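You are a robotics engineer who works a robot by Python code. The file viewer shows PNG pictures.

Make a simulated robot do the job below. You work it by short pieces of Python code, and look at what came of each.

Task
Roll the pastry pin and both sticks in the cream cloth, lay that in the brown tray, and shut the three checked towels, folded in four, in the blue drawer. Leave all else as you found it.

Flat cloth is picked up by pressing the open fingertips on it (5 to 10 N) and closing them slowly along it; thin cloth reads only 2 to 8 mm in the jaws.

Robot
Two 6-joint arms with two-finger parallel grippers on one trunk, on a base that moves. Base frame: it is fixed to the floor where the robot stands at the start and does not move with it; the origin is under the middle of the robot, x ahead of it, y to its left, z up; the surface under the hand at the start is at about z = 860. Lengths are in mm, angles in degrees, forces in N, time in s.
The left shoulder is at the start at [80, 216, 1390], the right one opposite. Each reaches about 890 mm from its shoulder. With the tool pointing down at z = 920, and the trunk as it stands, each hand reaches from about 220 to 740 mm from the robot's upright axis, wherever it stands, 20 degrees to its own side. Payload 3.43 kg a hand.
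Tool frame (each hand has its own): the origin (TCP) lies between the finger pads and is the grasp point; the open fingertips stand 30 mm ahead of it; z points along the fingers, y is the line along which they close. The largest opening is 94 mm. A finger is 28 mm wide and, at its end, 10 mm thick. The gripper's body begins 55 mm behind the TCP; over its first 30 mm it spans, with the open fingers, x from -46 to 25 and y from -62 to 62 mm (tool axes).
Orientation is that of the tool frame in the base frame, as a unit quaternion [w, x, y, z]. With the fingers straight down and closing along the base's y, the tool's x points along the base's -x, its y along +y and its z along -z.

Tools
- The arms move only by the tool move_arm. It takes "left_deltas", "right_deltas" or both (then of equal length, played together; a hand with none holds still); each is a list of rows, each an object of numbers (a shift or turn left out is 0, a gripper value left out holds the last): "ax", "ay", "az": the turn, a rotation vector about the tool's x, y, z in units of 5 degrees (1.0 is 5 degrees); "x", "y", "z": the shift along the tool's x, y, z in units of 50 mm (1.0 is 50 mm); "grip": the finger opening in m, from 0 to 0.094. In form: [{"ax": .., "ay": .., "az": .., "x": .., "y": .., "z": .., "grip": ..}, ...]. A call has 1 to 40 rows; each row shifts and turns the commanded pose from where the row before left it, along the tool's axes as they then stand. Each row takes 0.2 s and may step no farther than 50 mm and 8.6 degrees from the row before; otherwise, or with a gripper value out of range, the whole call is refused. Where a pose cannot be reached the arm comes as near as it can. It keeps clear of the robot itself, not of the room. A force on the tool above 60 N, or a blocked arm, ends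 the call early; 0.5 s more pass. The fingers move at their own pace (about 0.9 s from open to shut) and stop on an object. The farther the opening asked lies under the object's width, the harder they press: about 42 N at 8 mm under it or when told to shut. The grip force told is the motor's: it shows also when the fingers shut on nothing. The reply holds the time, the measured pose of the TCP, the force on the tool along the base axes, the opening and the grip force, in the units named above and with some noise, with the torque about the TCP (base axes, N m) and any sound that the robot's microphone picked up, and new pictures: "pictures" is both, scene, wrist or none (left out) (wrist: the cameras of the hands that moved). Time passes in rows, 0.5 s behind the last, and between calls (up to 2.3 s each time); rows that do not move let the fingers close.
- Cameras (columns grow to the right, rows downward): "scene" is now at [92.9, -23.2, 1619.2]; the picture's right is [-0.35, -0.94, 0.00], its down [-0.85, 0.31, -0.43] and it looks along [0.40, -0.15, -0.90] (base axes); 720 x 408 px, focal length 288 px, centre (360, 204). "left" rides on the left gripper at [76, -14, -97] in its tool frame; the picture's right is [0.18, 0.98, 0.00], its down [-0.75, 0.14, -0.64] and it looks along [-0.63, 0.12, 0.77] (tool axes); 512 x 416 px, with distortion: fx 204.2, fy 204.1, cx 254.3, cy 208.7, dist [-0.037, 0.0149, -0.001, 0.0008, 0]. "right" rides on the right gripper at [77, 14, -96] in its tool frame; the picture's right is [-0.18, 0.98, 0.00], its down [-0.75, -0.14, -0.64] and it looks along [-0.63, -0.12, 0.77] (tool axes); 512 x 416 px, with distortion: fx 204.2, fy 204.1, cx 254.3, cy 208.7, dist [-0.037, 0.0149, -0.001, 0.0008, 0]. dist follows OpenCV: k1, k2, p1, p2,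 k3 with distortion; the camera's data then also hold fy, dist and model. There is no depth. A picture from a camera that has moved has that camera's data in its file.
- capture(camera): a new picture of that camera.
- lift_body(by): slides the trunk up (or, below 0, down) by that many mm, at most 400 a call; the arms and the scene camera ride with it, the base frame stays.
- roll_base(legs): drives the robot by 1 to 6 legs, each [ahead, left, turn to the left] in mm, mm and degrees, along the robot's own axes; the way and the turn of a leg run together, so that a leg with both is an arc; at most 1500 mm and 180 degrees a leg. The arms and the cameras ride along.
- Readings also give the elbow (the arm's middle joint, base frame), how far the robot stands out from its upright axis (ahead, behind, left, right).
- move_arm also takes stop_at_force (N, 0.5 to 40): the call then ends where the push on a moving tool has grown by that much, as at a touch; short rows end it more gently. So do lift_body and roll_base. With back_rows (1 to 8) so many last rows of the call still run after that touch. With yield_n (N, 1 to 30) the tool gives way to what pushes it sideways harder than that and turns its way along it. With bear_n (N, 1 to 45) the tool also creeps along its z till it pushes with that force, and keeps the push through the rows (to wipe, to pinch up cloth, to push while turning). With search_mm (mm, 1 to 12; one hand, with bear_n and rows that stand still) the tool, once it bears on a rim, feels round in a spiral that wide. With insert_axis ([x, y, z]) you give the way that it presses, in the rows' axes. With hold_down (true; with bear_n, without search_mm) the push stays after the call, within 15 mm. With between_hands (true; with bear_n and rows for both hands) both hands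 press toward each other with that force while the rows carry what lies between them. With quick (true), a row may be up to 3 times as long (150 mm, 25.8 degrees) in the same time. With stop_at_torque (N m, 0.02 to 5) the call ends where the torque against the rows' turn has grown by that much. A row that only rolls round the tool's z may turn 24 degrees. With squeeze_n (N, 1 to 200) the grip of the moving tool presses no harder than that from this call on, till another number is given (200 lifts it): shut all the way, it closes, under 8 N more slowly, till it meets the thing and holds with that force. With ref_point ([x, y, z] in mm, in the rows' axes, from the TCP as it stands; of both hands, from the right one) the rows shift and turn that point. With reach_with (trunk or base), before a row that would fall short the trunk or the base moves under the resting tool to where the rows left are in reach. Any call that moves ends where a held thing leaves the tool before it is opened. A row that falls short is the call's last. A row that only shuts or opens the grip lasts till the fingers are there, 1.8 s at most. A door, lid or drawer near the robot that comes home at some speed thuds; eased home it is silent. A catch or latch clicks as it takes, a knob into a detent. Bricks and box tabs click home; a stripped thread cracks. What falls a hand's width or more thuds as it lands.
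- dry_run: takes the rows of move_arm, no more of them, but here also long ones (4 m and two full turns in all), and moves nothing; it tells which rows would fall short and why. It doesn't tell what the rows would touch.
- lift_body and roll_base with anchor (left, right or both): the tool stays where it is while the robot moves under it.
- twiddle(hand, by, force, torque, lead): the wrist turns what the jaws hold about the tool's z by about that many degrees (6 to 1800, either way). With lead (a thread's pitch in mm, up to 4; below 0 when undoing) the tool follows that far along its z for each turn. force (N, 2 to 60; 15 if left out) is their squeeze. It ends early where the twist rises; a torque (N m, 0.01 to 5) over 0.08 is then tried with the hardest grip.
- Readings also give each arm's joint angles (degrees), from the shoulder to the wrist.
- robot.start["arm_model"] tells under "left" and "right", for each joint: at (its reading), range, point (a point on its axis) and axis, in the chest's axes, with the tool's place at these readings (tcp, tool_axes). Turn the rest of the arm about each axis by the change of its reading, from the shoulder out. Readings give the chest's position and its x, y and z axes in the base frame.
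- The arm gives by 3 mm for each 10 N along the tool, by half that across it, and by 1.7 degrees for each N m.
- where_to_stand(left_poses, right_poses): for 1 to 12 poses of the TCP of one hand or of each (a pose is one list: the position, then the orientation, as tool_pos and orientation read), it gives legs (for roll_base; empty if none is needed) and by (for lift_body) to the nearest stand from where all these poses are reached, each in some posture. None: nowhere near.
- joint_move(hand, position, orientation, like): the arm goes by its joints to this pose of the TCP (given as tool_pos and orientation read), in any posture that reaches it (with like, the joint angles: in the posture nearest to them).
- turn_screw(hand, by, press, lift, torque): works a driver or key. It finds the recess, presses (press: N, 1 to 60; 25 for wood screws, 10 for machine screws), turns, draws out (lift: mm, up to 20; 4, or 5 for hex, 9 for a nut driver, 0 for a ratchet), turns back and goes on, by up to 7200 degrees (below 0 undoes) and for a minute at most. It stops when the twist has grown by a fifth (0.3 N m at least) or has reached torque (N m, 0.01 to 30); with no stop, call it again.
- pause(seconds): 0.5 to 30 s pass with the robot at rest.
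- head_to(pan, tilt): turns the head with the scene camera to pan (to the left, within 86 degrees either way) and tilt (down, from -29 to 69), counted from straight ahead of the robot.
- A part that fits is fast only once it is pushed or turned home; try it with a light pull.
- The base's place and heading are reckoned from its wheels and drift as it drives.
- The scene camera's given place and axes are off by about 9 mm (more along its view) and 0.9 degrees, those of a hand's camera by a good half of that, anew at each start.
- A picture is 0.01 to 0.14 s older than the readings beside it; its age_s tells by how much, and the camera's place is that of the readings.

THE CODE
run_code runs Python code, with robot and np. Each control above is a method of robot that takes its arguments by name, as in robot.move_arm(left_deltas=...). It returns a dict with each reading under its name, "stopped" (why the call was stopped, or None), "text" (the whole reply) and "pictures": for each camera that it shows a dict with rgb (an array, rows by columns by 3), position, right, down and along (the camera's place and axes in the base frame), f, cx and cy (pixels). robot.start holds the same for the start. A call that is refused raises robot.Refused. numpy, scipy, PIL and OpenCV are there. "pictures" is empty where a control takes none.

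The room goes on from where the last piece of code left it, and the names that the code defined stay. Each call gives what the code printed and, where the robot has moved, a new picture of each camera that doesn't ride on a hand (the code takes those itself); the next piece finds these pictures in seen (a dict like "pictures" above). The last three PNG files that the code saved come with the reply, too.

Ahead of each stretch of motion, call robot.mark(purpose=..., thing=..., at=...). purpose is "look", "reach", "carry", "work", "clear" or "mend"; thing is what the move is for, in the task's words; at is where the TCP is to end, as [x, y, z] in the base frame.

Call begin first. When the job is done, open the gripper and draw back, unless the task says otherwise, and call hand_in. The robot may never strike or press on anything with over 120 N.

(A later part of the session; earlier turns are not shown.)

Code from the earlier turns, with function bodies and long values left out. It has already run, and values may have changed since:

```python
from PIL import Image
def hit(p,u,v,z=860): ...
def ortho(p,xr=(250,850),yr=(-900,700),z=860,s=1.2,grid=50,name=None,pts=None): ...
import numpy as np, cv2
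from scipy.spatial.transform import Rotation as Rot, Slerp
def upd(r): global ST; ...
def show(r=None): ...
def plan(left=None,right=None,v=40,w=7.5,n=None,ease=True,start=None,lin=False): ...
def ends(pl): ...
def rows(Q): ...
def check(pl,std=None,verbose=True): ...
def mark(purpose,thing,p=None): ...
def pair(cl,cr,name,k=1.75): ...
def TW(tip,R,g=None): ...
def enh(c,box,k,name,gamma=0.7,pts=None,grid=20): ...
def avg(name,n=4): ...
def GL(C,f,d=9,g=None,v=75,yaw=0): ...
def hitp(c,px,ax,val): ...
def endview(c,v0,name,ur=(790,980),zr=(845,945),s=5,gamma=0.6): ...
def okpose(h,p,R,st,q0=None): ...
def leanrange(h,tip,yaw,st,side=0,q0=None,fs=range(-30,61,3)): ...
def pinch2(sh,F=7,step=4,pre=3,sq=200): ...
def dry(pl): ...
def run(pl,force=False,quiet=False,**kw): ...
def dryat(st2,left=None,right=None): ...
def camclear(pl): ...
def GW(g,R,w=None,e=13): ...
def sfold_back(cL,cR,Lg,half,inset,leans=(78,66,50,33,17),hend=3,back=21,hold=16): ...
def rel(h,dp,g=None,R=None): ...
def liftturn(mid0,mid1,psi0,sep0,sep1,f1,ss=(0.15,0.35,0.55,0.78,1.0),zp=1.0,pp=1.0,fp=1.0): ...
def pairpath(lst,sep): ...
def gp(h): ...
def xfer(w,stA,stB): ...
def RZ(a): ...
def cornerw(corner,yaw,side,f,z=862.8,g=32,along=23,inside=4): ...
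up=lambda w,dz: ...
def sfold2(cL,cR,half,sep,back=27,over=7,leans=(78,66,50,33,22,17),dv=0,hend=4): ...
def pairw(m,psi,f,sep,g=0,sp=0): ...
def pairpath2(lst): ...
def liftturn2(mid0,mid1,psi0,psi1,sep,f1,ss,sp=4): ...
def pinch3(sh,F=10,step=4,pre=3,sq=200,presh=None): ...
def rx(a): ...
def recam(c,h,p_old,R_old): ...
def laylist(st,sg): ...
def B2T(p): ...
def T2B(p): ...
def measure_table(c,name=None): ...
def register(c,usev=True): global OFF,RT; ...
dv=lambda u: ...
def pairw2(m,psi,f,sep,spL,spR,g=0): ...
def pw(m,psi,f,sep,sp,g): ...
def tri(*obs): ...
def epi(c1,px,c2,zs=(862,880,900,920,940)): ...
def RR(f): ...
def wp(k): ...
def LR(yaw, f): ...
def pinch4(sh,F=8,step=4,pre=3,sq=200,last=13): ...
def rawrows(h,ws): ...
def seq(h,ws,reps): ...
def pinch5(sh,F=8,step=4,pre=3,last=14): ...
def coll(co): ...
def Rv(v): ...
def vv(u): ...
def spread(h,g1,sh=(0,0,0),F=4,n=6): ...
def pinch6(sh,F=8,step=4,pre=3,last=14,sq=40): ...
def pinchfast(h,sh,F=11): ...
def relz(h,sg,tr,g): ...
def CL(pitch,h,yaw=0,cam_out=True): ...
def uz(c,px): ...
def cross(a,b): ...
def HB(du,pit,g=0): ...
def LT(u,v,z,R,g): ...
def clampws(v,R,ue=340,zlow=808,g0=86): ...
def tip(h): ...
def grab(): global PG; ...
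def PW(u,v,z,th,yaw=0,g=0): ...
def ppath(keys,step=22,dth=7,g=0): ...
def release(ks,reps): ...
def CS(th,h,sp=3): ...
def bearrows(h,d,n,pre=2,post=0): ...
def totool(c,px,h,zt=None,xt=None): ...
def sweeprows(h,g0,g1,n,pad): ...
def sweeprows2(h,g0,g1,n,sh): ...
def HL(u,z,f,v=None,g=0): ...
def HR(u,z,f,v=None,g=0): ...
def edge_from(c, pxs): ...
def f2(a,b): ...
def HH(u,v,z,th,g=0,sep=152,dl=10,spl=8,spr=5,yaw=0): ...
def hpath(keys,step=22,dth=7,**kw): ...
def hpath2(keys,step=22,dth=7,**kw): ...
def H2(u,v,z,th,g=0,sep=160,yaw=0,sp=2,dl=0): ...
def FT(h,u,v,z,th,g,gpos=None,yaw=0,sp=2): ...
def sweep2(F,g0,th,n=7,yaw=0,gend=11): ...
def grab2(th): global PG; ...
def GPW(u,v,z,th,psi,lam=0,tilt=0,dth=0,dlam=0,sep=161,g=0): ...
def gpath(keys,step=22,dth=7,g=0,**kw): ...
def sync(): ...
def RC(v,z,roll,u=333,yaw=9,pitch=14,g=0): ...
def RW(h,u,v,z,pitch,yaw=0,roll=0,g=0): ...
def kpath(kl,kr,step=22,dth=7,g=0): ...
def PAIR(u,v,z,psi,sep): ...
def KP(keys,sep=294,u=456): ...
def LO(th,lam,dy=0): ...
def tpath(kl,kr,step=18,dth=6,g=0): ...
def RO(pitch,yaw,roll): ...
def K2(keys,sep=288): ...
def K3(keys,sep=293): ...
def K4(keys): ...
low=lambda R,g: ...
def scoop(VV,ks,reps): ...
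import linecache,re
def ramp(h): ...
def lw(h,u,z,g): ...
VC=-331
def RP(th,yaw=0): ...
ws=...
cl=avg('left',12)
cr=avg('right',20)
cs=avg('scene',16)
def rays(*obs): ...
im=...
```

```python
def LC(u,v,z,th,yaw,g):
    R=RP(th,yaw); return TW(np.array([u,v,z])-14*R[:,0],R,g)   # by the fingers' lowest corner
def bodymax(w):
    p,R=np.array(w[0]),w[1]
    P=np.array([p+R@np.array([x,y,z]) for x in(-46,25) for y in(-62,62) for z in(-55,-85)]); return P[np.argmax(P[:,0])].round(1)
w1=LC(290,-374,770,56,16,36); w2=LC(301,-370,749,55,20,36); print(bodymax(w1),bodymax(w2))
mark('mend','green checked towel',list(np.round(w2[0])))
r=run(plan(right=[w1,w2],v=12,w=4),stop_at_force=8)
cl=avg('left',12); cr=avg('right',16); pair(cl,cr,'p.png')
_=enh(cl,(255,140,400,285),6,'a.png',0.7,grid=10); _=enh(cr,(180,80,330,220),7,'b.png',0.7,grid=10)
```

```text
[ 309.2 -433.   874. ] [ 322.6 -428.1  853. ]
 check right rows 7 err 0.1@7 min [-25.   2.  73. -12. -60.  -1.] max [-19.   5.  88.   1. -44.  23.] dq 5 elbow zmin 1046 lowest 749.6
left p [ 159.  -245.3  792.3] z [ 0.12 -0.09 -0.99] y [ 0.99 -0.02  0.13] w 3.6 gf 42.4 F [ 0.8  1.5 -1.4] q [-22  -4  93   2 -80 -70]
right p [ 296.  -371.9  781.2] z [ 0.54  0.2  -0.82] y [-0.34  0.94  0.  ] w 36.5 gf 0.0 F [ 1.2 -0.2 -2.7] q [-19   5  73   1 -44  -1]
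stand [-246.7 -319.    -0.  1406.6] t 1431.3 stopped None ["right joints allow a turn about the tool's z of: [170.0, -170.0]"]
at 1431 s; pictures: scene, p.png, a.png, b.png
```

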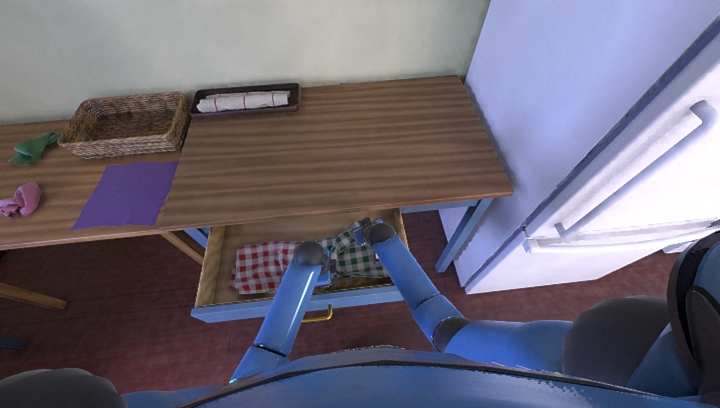

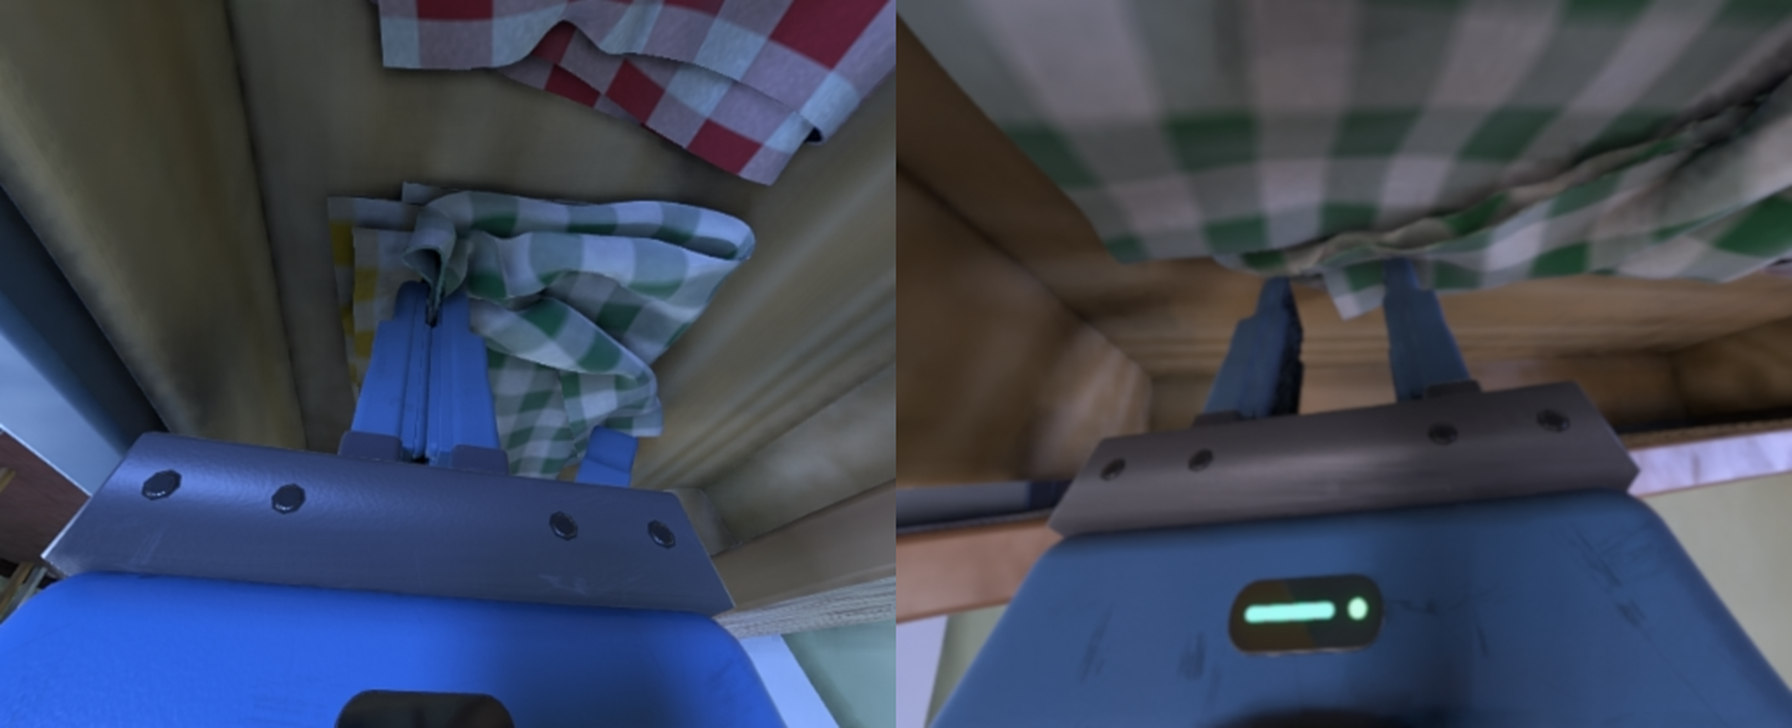

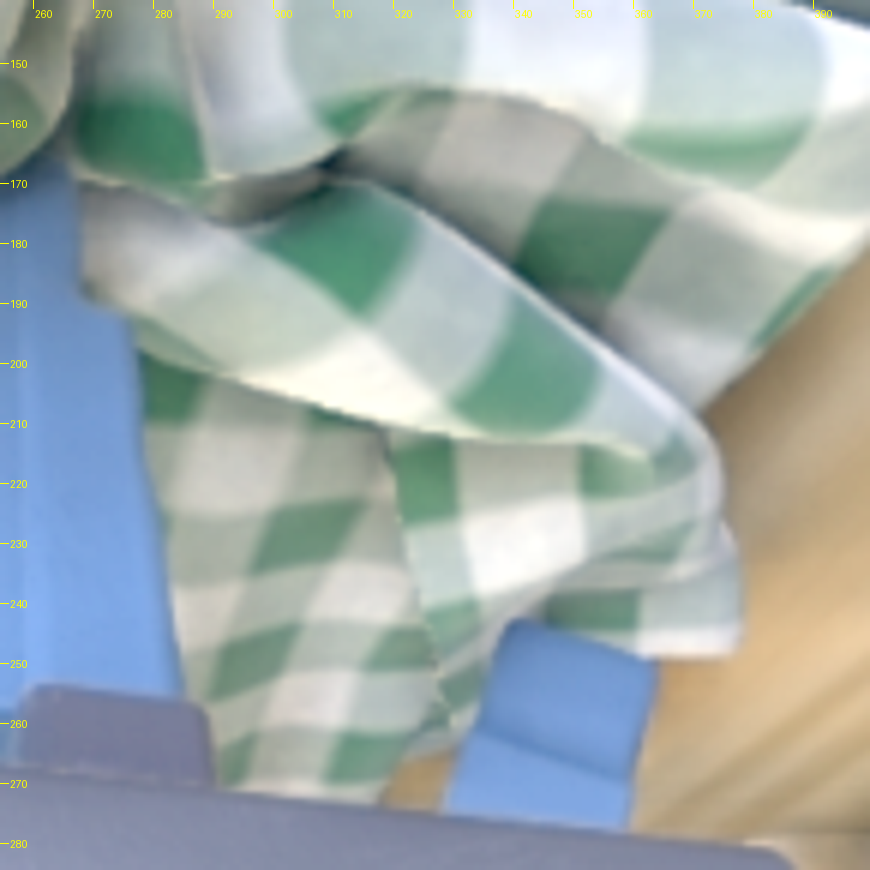

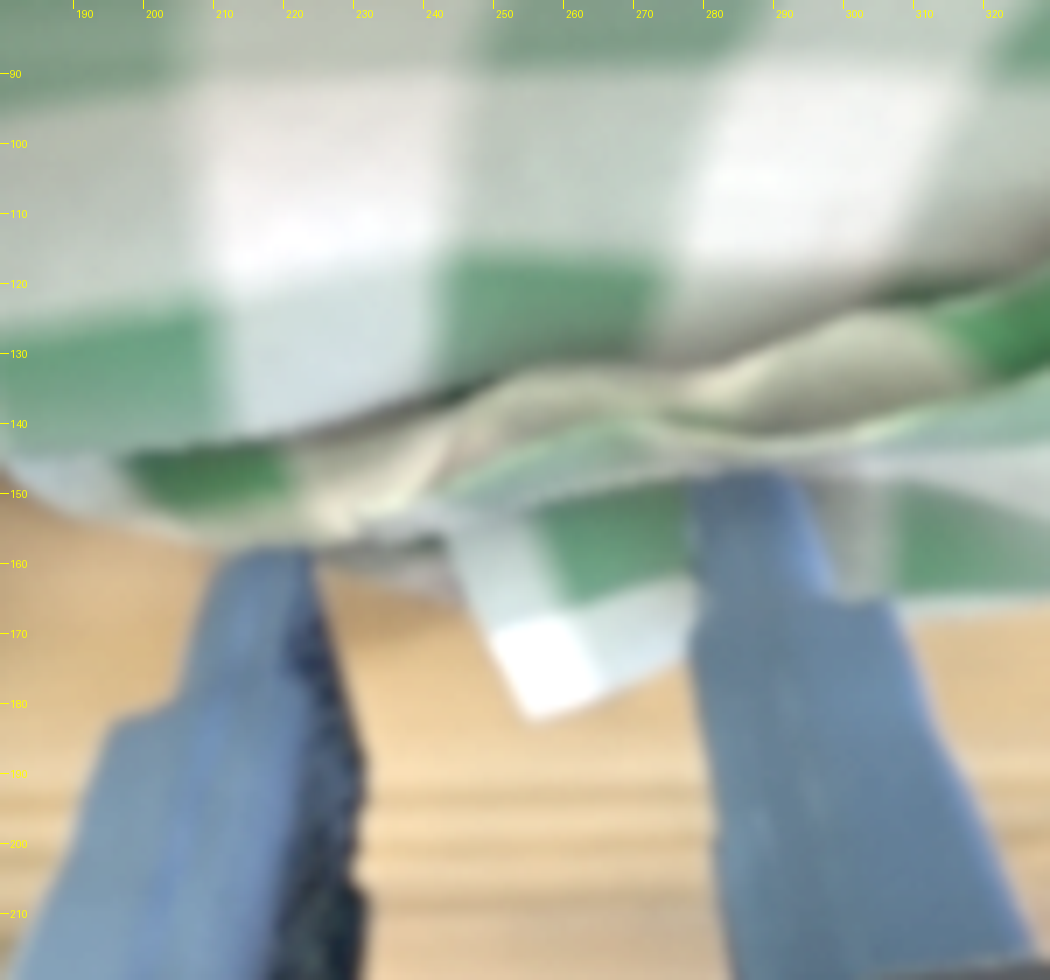

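```python
ws=[LC(300,-369,744,55,20,36)]+[LC(300,-369,744,55,20,g) for g in (31,26,21,16,11)]+[LC(300,-369,744,55,20,0)]*2
r=run({'right':seq('right',ws,[2,1,1,1,1,1,1,2])},quiet=True); show()
cr0=avg('right',10); _=enh(cr0,(180,80,330,220),7,'a.png',0.7,grid=10)
ws=[LC(294,-371,764,56,19,0)]
r=run({'right':seq('right',ws,[3])},quiet=True); show()
cl=avg('left',12); cr=avg('right',16); pair(cl,cr,'p.png')
_=enh(cl,(255,140,400,285),6,'b.png',0.7,grid=10)
```

```text
left p [ 159.  -245.3  792.3] z [ 0.12 -0.09 -0.99] y [ 0.99 -0.02  0.13] w 3.6 gf 41.6 F [ 0.8  1.4 -1.4] q [-22  -4  93   2 -80 -70]
right p [ 294.2 -370.7  776.7] z [ 0.54  0.2  -0.82] y [-0.34  0.94 -0.  ] w 1.9 gf 4.3 F [ 2.3  0.5 -2.8] q [-20   5  72   0 -42  -1]
stand [-246.7 -318.9   -0.  1406.6] t 1439.9 stopped None ["right joints allow a turn about the tool's z of: [170.0, -170.0]"]
left p [ 159.  -245.3  792.3] z [ 0.12 -0.09 -0.99] y [ 0.99 -0.02  0.13] w 3.6 gf 41.5 F [ 0.9  1.4 -1.1] q [-22  -4  93   2 -80 -70]
right p [ 289.9 -372.8  796.9] z [ 0.53  0.18 -0.83] y [-0.33  0.95 -0.  ] w 1.9 gf 3.5 F [ 1.2  1.2 -5.5] q [-20   4  78  -1 -48   1]
stand [-246.8 -318.9   -0.  1406.6] t 1440.9 stopped None ["right joints allow a turn about the tool's z of: [170.0, -170.0]"]
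at 1441 s; pictures: scene, a.png, p.png, b.png
```

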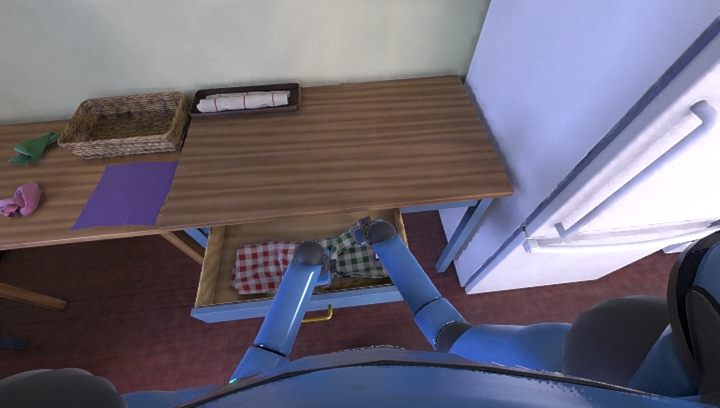

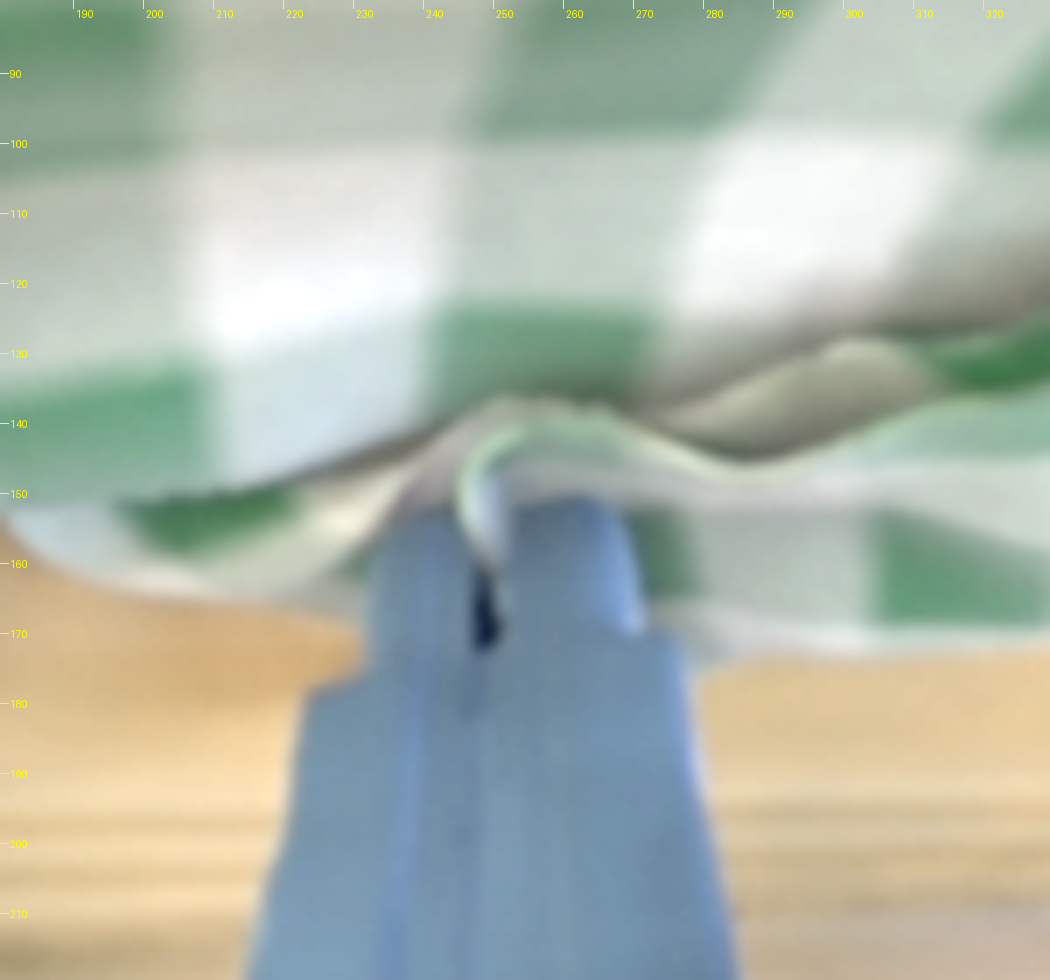

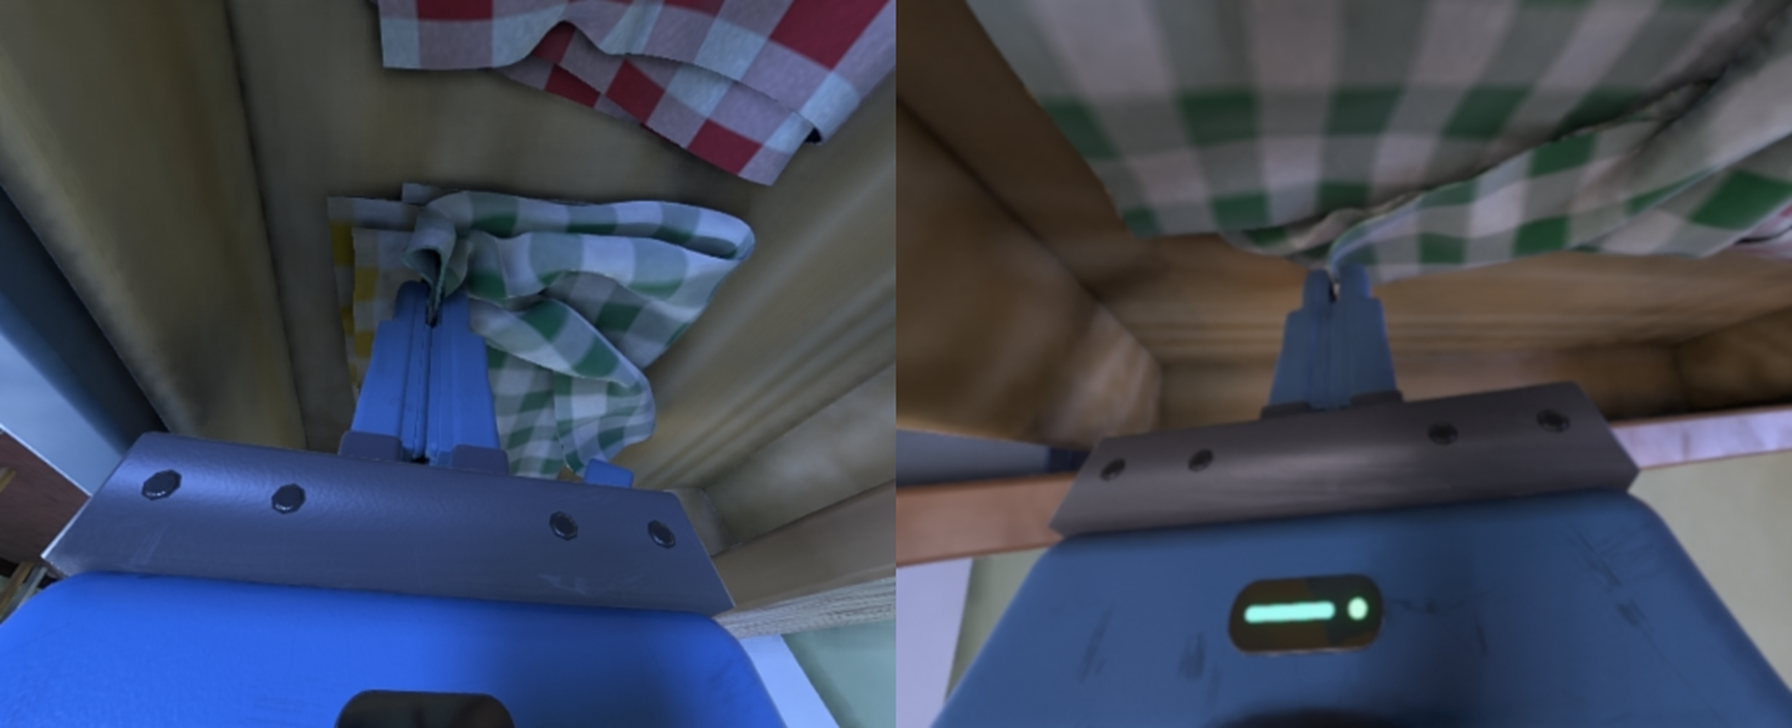

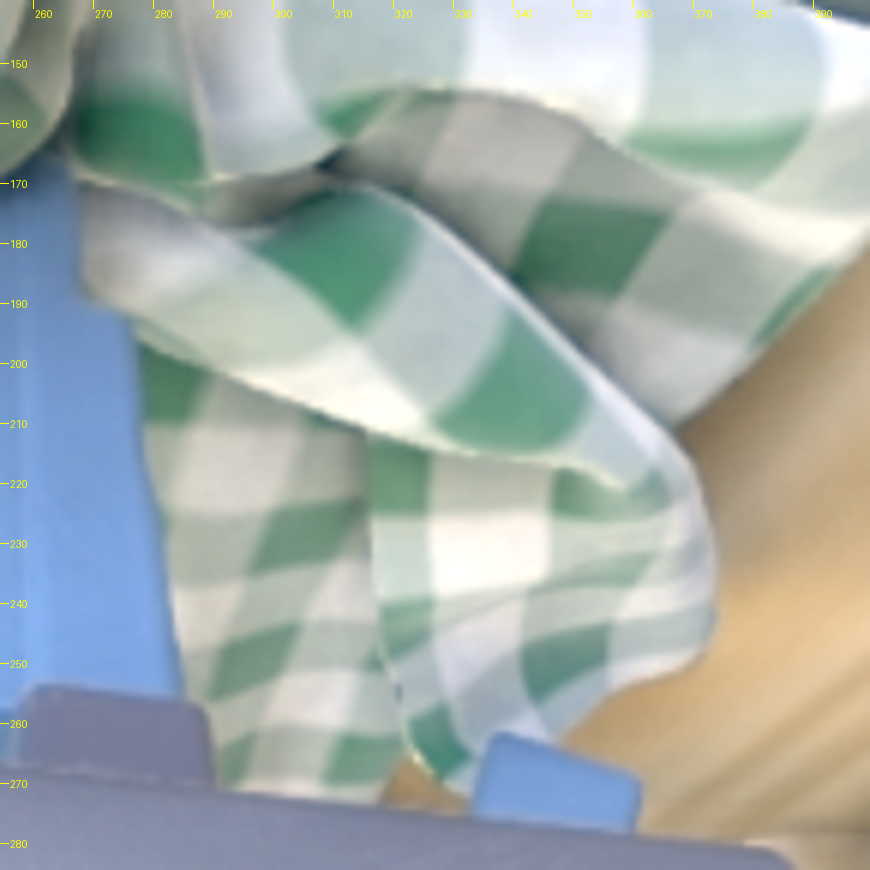

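```python
ws=[LC(268,-388,786,66,13,0),LC(222,-412,794,77,7,0),LC(180,-431,782,84,2,0),LC(153,-439,766,88,0,0)]
mark('mend','green checked towel',list(np.round(ws[-1][0])))
r=run(plan(right=ws,v=11,w=3.5))
cl=avg('left',12); cr=avg('right',12); cs=avg('scene',16); pair(cl,cr,'p.png')
_=ortho(cs,(80,400),(-520,-160),z=748,s=3,grid=20,name='a.png')
```

```text
check right rows 17 err 0.2@8 min [-20.  -2.  78.  -3. -87.   1.] max [-16.   4.  92.  -1. -48.  16.] dq 5 elbow zmin 1043 lowest 764.8
left p [ 159.  -245.3  792.3] z [ 0.12 -0.09 -0.99] y [ 0.99 -0.02  0.13] w 3.6 gf 41.7 F [ 0.7  1.3 -1.2] q [-22  -4  93   2 -80 -70]
right p [ 165.3 -439.   796.5] z [ 0.03  0.   -1.  ] y [0. 1. 0.] w 1.9 gf 4.3 F [ 1.3  1.3 -1.3] q [-16  -2  92   0 -87  16]
stand [-246.8 -318.9   -0.  1406.6] t 1444.7 stopped None ["right joints allow a turn about the tool's z of: [150.0, -180.0]"]
at 1445 s; pictures: scene, p.png, a.png
```

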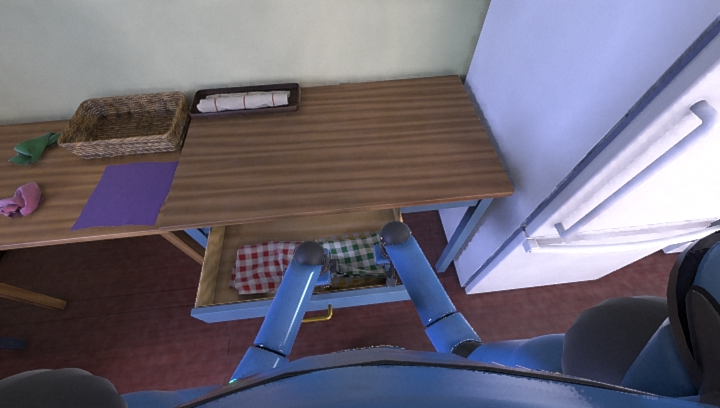

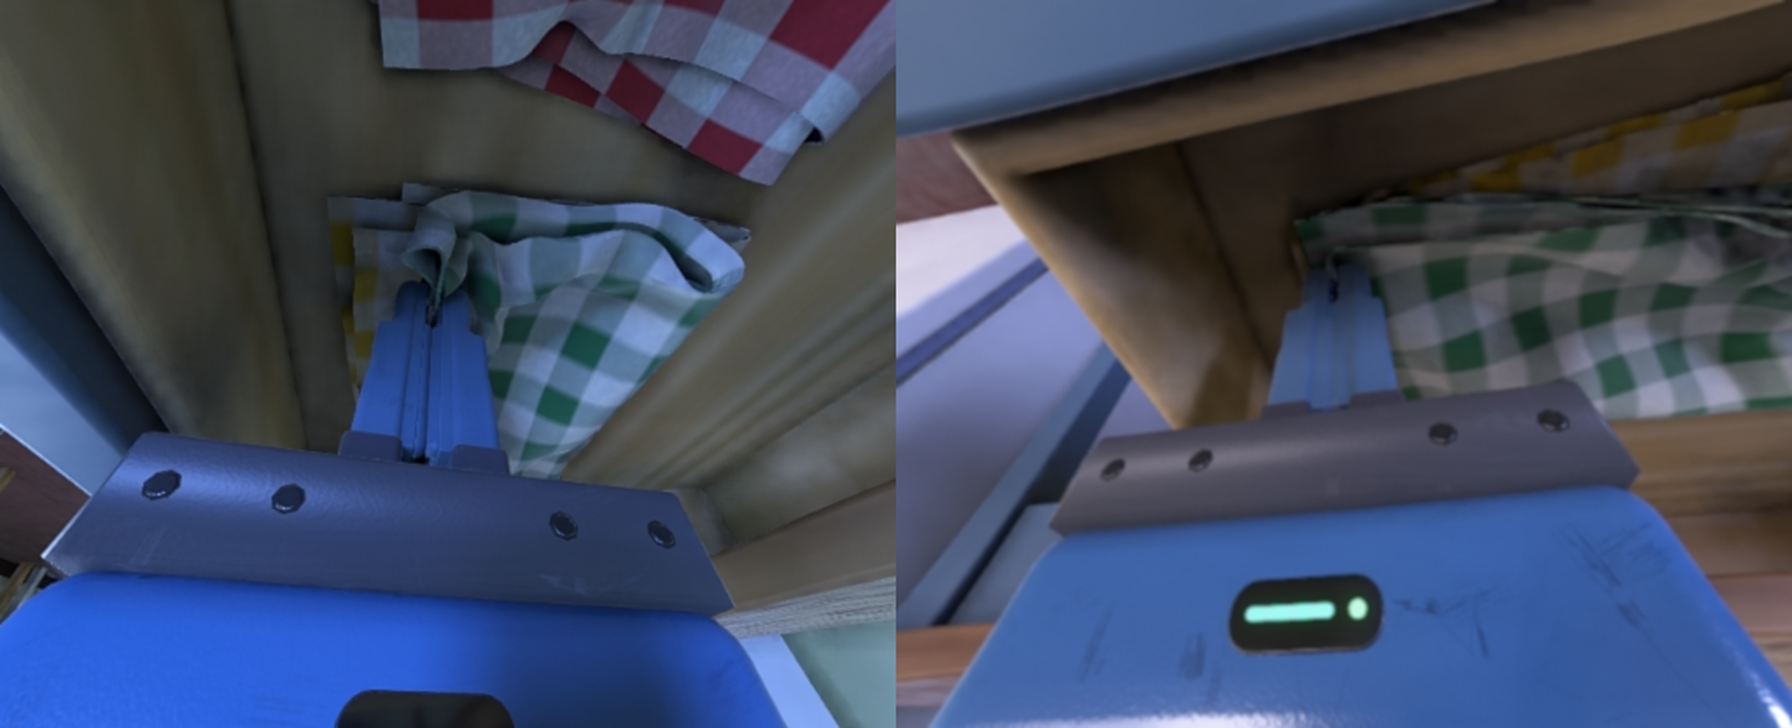

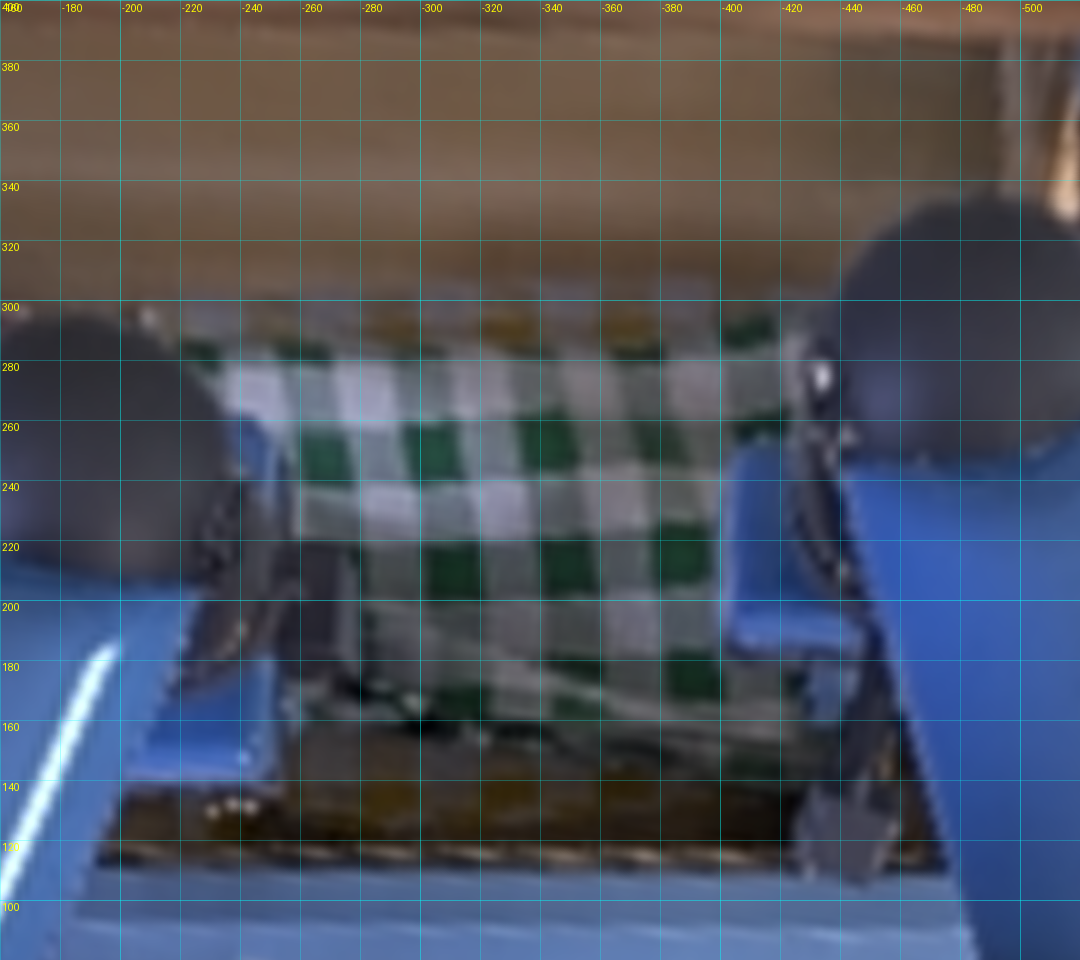

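```python
mark('clear','green checked towel',[160,-340,915])
ks=[(160,VC,760,83,0,0),(156,VC,759,83,0,28),(156,VC,759,83,0,28),(154,VC,785,81,0,32),(158,VC,825,75,0,38),(168,VC,890,64,0,48)]
reps=[1,1,2,2,2,3]
Lq=release(ks,reps)['left']
Rw=[LC(151,-438,758,88,0,0),LC(151,-440,758,88,0,22),LC(151,-440,758,88,0,22),LC(151,-446,785,87,0,28),LC(158,-452,825,82,0,34),LC(175,-462,890,72,0,44)]
r=run({'left':Lq,'right':seq('right',Rw,reps)})
cl=avg('left',12); cr=avg('right',12); cs=avg('scene',16); pair(cl,cr,'p.png')
_=ortho(cl,(100,340),(-500,-160),z=746,s=3.2,grid=20,name='a.png')
_=ortho(cr,(100,340),(-500,-160),z=746,s=3.2,grid=20,name='b.png')
```

```text
check left rows 11 err 0.0@1 min [-28. -14.  92.  -7. -83. -70.] max [-22.  -4. 120.   2. -79. -65.] dq 5 elbow zmin 1042 lowest 755.7
 check right rows 11 err 0.1@1 min [-17.  -9.  90.  -4. -93.  13.] max [-14.  -2. 119.  -0. -86.  17.] dq 5 elbow zmin 1042 lowest 758.0
left p [ 152.9 -247.2  917.9] z [ 0.43 -0.08 -0.9 ] y [ 0.9  -0.02  0.44] w 47.8 gf 0.1 F [ 0.1 -0.6 -2.5] q [-29 -14 121  -8 -82 -64]
right p [ 178.6 -461.7  923.6] z [ 0.3  -0.   -0.95] y [ 0.  1. -0.] w 43.9 gf 0.1 F [-2.1  0.9 -3.9] q [-14  -9 119  -5 -93  14]
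stand [-247.2 -318.7   -0.  1406.6] t 1447.4 stopped None ["left joints allow a turn about the tool's z of: [100.0, -230.0]", "right joints allow a turn about the tool's z of: [150.0, -180.0]"]
at 1447 s; pictures: scene, p.png, a.png, b.png
```

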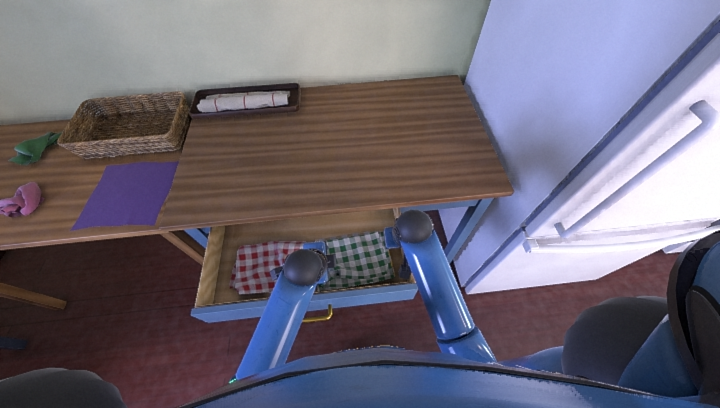

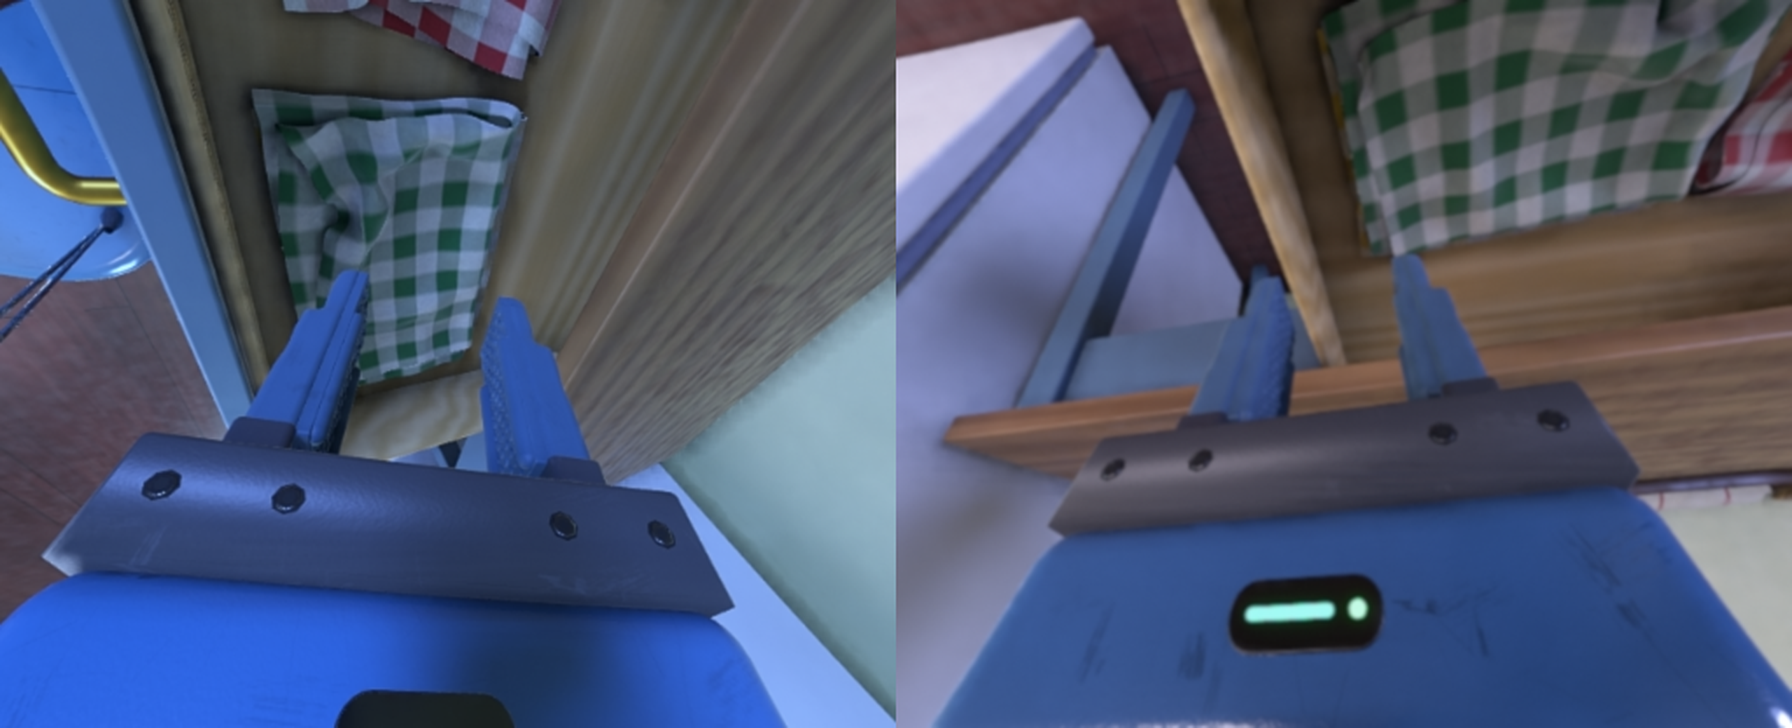

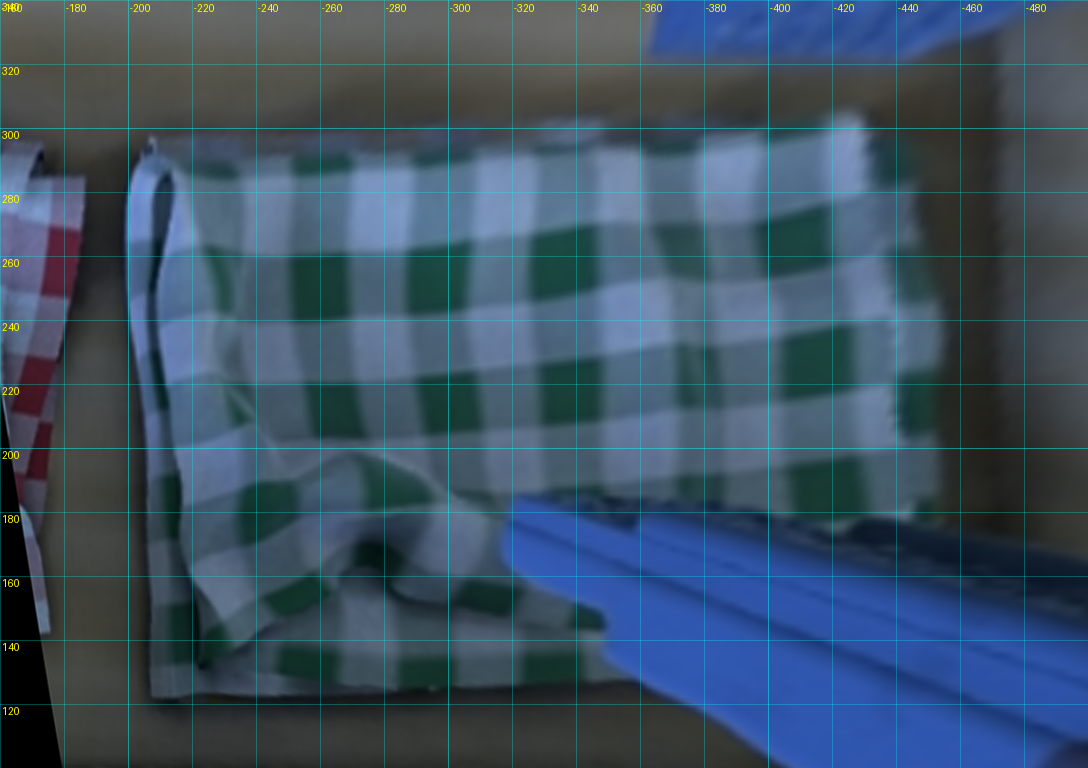

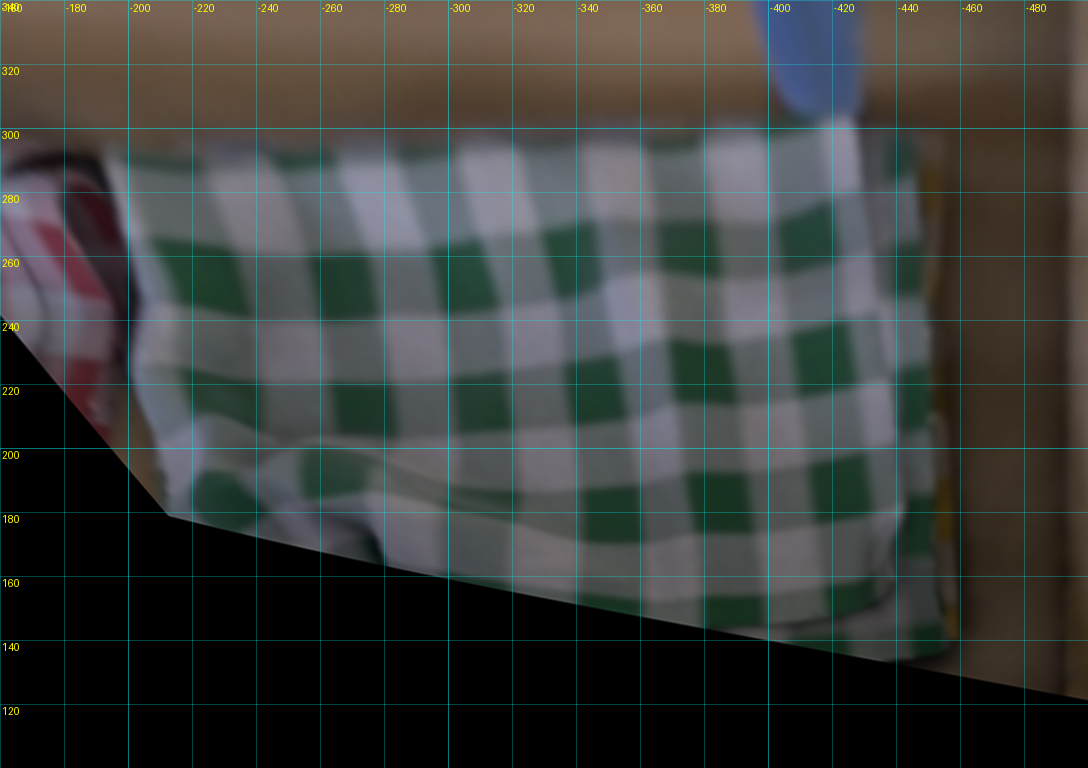

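```python
cs=avg('scene',20)
_=ortho(cs,(0,400),(-540,160),z=742,s=2,grid=50,name='a.png')
im=np.array(Image.open('a.png').convert('RGB')).astype(float); Image.fromarray((np.clip(im/np.percentile(im,98),0,1)**0.8*255).astype(np.uint8)).save('a.png')
_=enh(cs,(175,60,315,130),9,'b.png',0.9,grid=20)
print('front top outer edge',[hit(cs,*p,828).round().tolist() for p in ((191,311.5),(417,286))],'bar',[hit(cs,*p,775).round().tolist() for p in ((305,320.5),(326,318.5))])
def PL(u,z,th,v=-85,g=0): return TW([u,v,z],CL(th,'left',-8),g)
A=[TW([105,-185,885],CL(63,'left',-6),25),PL(38,835,58,-100,5),PL(44,780,55)]
B=[PL(62,778,54),PL(150,775,46),PL(250,771,36),PL(330,768,28),PL(362,768,27)]
pl=plan(left=A+B,v=22,w=5); _=check(pl)
print(robot.dry_run(left_deltas=rows(pl['left'])[:40])['text'][:400])
```

```text
front top outer edge [[84.0, 128.0, 828.0], [77.0, -501.0, 828.0]] bar [[34.0, -173.0, 775.0], [32.0, -233.0, 775.0]]
 check left rows 28 err 23.2@28 min [ -29.  -44.   61.   -9.  -82. -172.] max [ 25.   3. 131.  81. -15. -64.] dq 12 elbow zmin 1042 lowest 751.3
left hand would fall short: row 11, 12, 13 (row 11: the arm would meet the robot's body; short by 17.0 mm and 1.0 degrees; another posture of the arm reaches the last pose; with reach_with the robot looks for a place from which the rows are in reach)
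at 1447 s; pictures: scene, a.png, b.png
```

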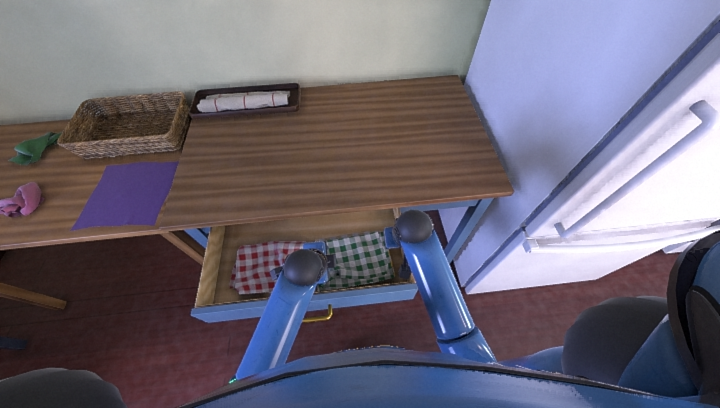

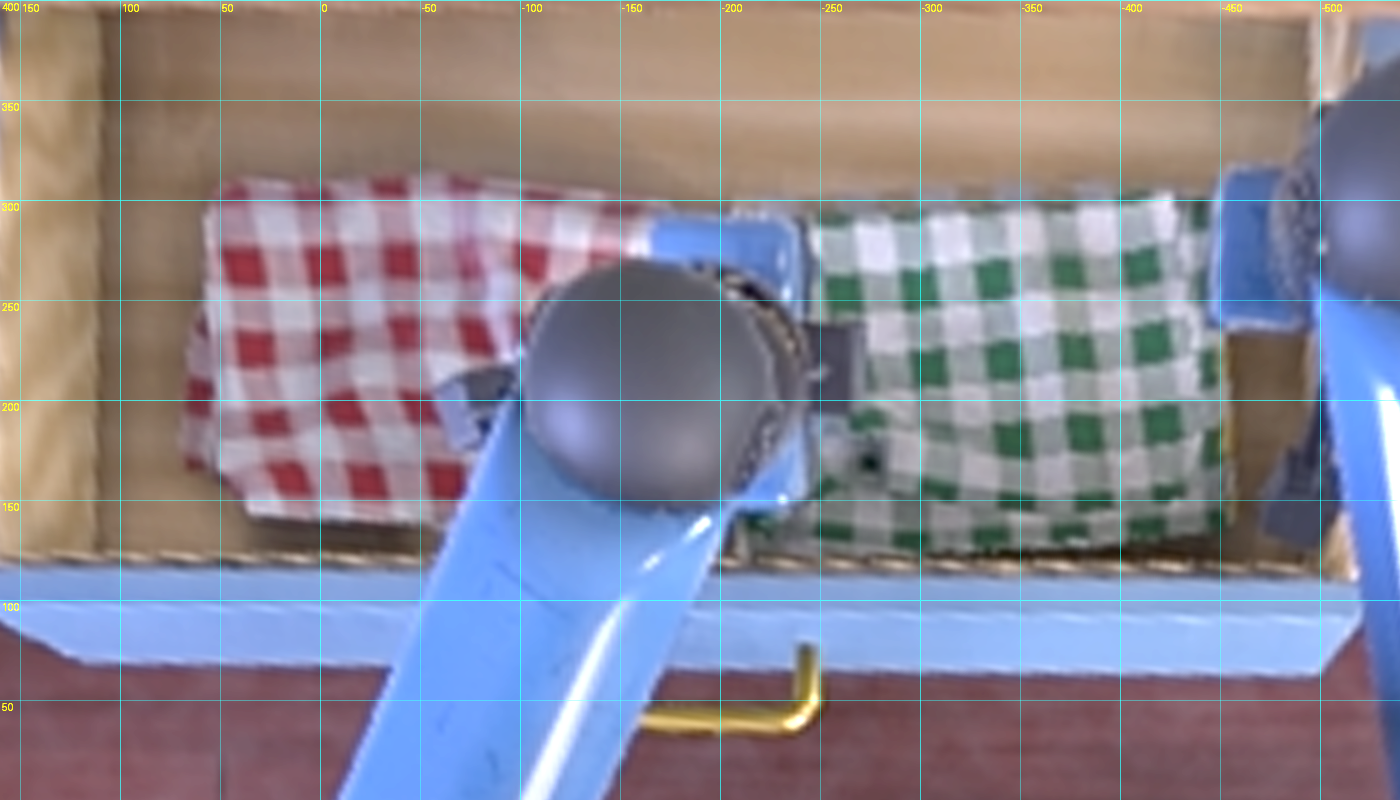

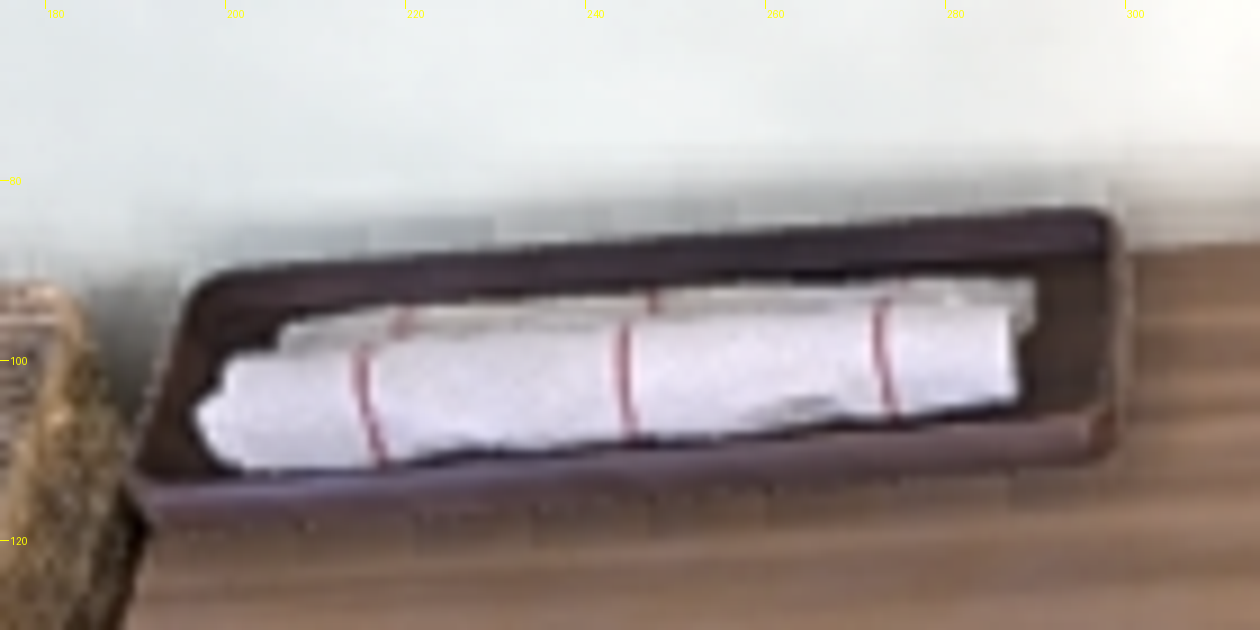

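```python
def PL(u,z,th,v=-85,g=0,yaw=0): return TW([u,v,z],CL(th,'left',yaw),g)
for th0,z0,yaw in ((64,792,0),(64,792,4),(60,800,2)):
    A=[TW([108,-185,888],CL(65,'left',-3),25),PL(45,840,th0+1,-100,5,yaw),PL(47,z0,th0,-85,0,yaw)]
    B=[PL(60,z0,th0,-85,0,yaw),PL(150,z0-2,th0-8,-85,0,yaw),PL(250,z0-4,th0-18,-85,0,yaw),PL(325,z0-6,34,-85,0,yaw),PL(362,z0-6,33,-85,0,yaw)]
    pl=plan(left=A+B,v=22,w=5); print(th0,z0,yaw); _=check(pl)
    print(robot.dry_run(left_deltas=rows(pl['left'])[:40])['text'][:200])
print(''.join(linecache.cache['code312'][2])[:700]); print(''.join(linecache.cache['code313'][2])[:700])
```

```text
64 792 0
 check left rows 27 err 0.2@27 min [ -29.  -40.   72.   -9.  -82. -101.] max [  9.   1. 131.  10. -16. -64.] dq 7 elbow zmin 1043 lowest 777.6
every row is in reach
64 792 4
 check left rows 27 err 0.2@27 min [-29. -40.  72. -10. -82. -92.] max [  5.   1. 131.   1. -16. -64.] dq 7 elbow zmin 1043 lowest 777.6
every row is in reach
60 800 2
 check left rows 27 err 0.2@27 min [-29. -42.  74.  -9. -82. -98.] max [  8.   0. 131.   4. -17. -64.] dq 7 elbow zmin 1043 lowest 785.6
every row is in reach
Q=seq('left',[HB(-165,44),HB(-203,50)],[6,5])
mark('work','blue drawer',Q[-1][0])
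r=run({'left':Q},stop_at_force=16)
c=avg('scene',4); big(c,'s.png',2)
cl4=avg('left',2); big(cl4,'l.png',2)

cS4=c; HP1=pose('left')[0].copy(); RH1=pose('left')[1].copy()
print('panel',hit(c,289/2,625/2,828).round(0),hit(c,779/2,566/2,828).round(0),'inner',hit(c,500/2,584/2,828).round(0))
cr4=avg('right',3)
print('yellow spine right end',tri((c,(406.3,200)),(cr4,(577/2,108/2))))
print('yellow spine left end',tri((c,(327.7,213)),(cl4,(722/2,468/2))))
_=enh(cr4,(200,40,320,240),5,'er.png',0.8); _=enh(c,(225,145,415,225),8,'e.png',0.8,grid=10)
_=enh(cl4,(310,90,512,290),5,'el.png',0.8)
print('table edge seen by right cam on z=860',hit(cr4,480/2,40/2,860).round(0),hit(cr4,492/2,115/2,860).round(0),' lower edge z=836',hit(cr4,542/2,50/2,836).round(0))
at 1447 s; pictures: scene
```

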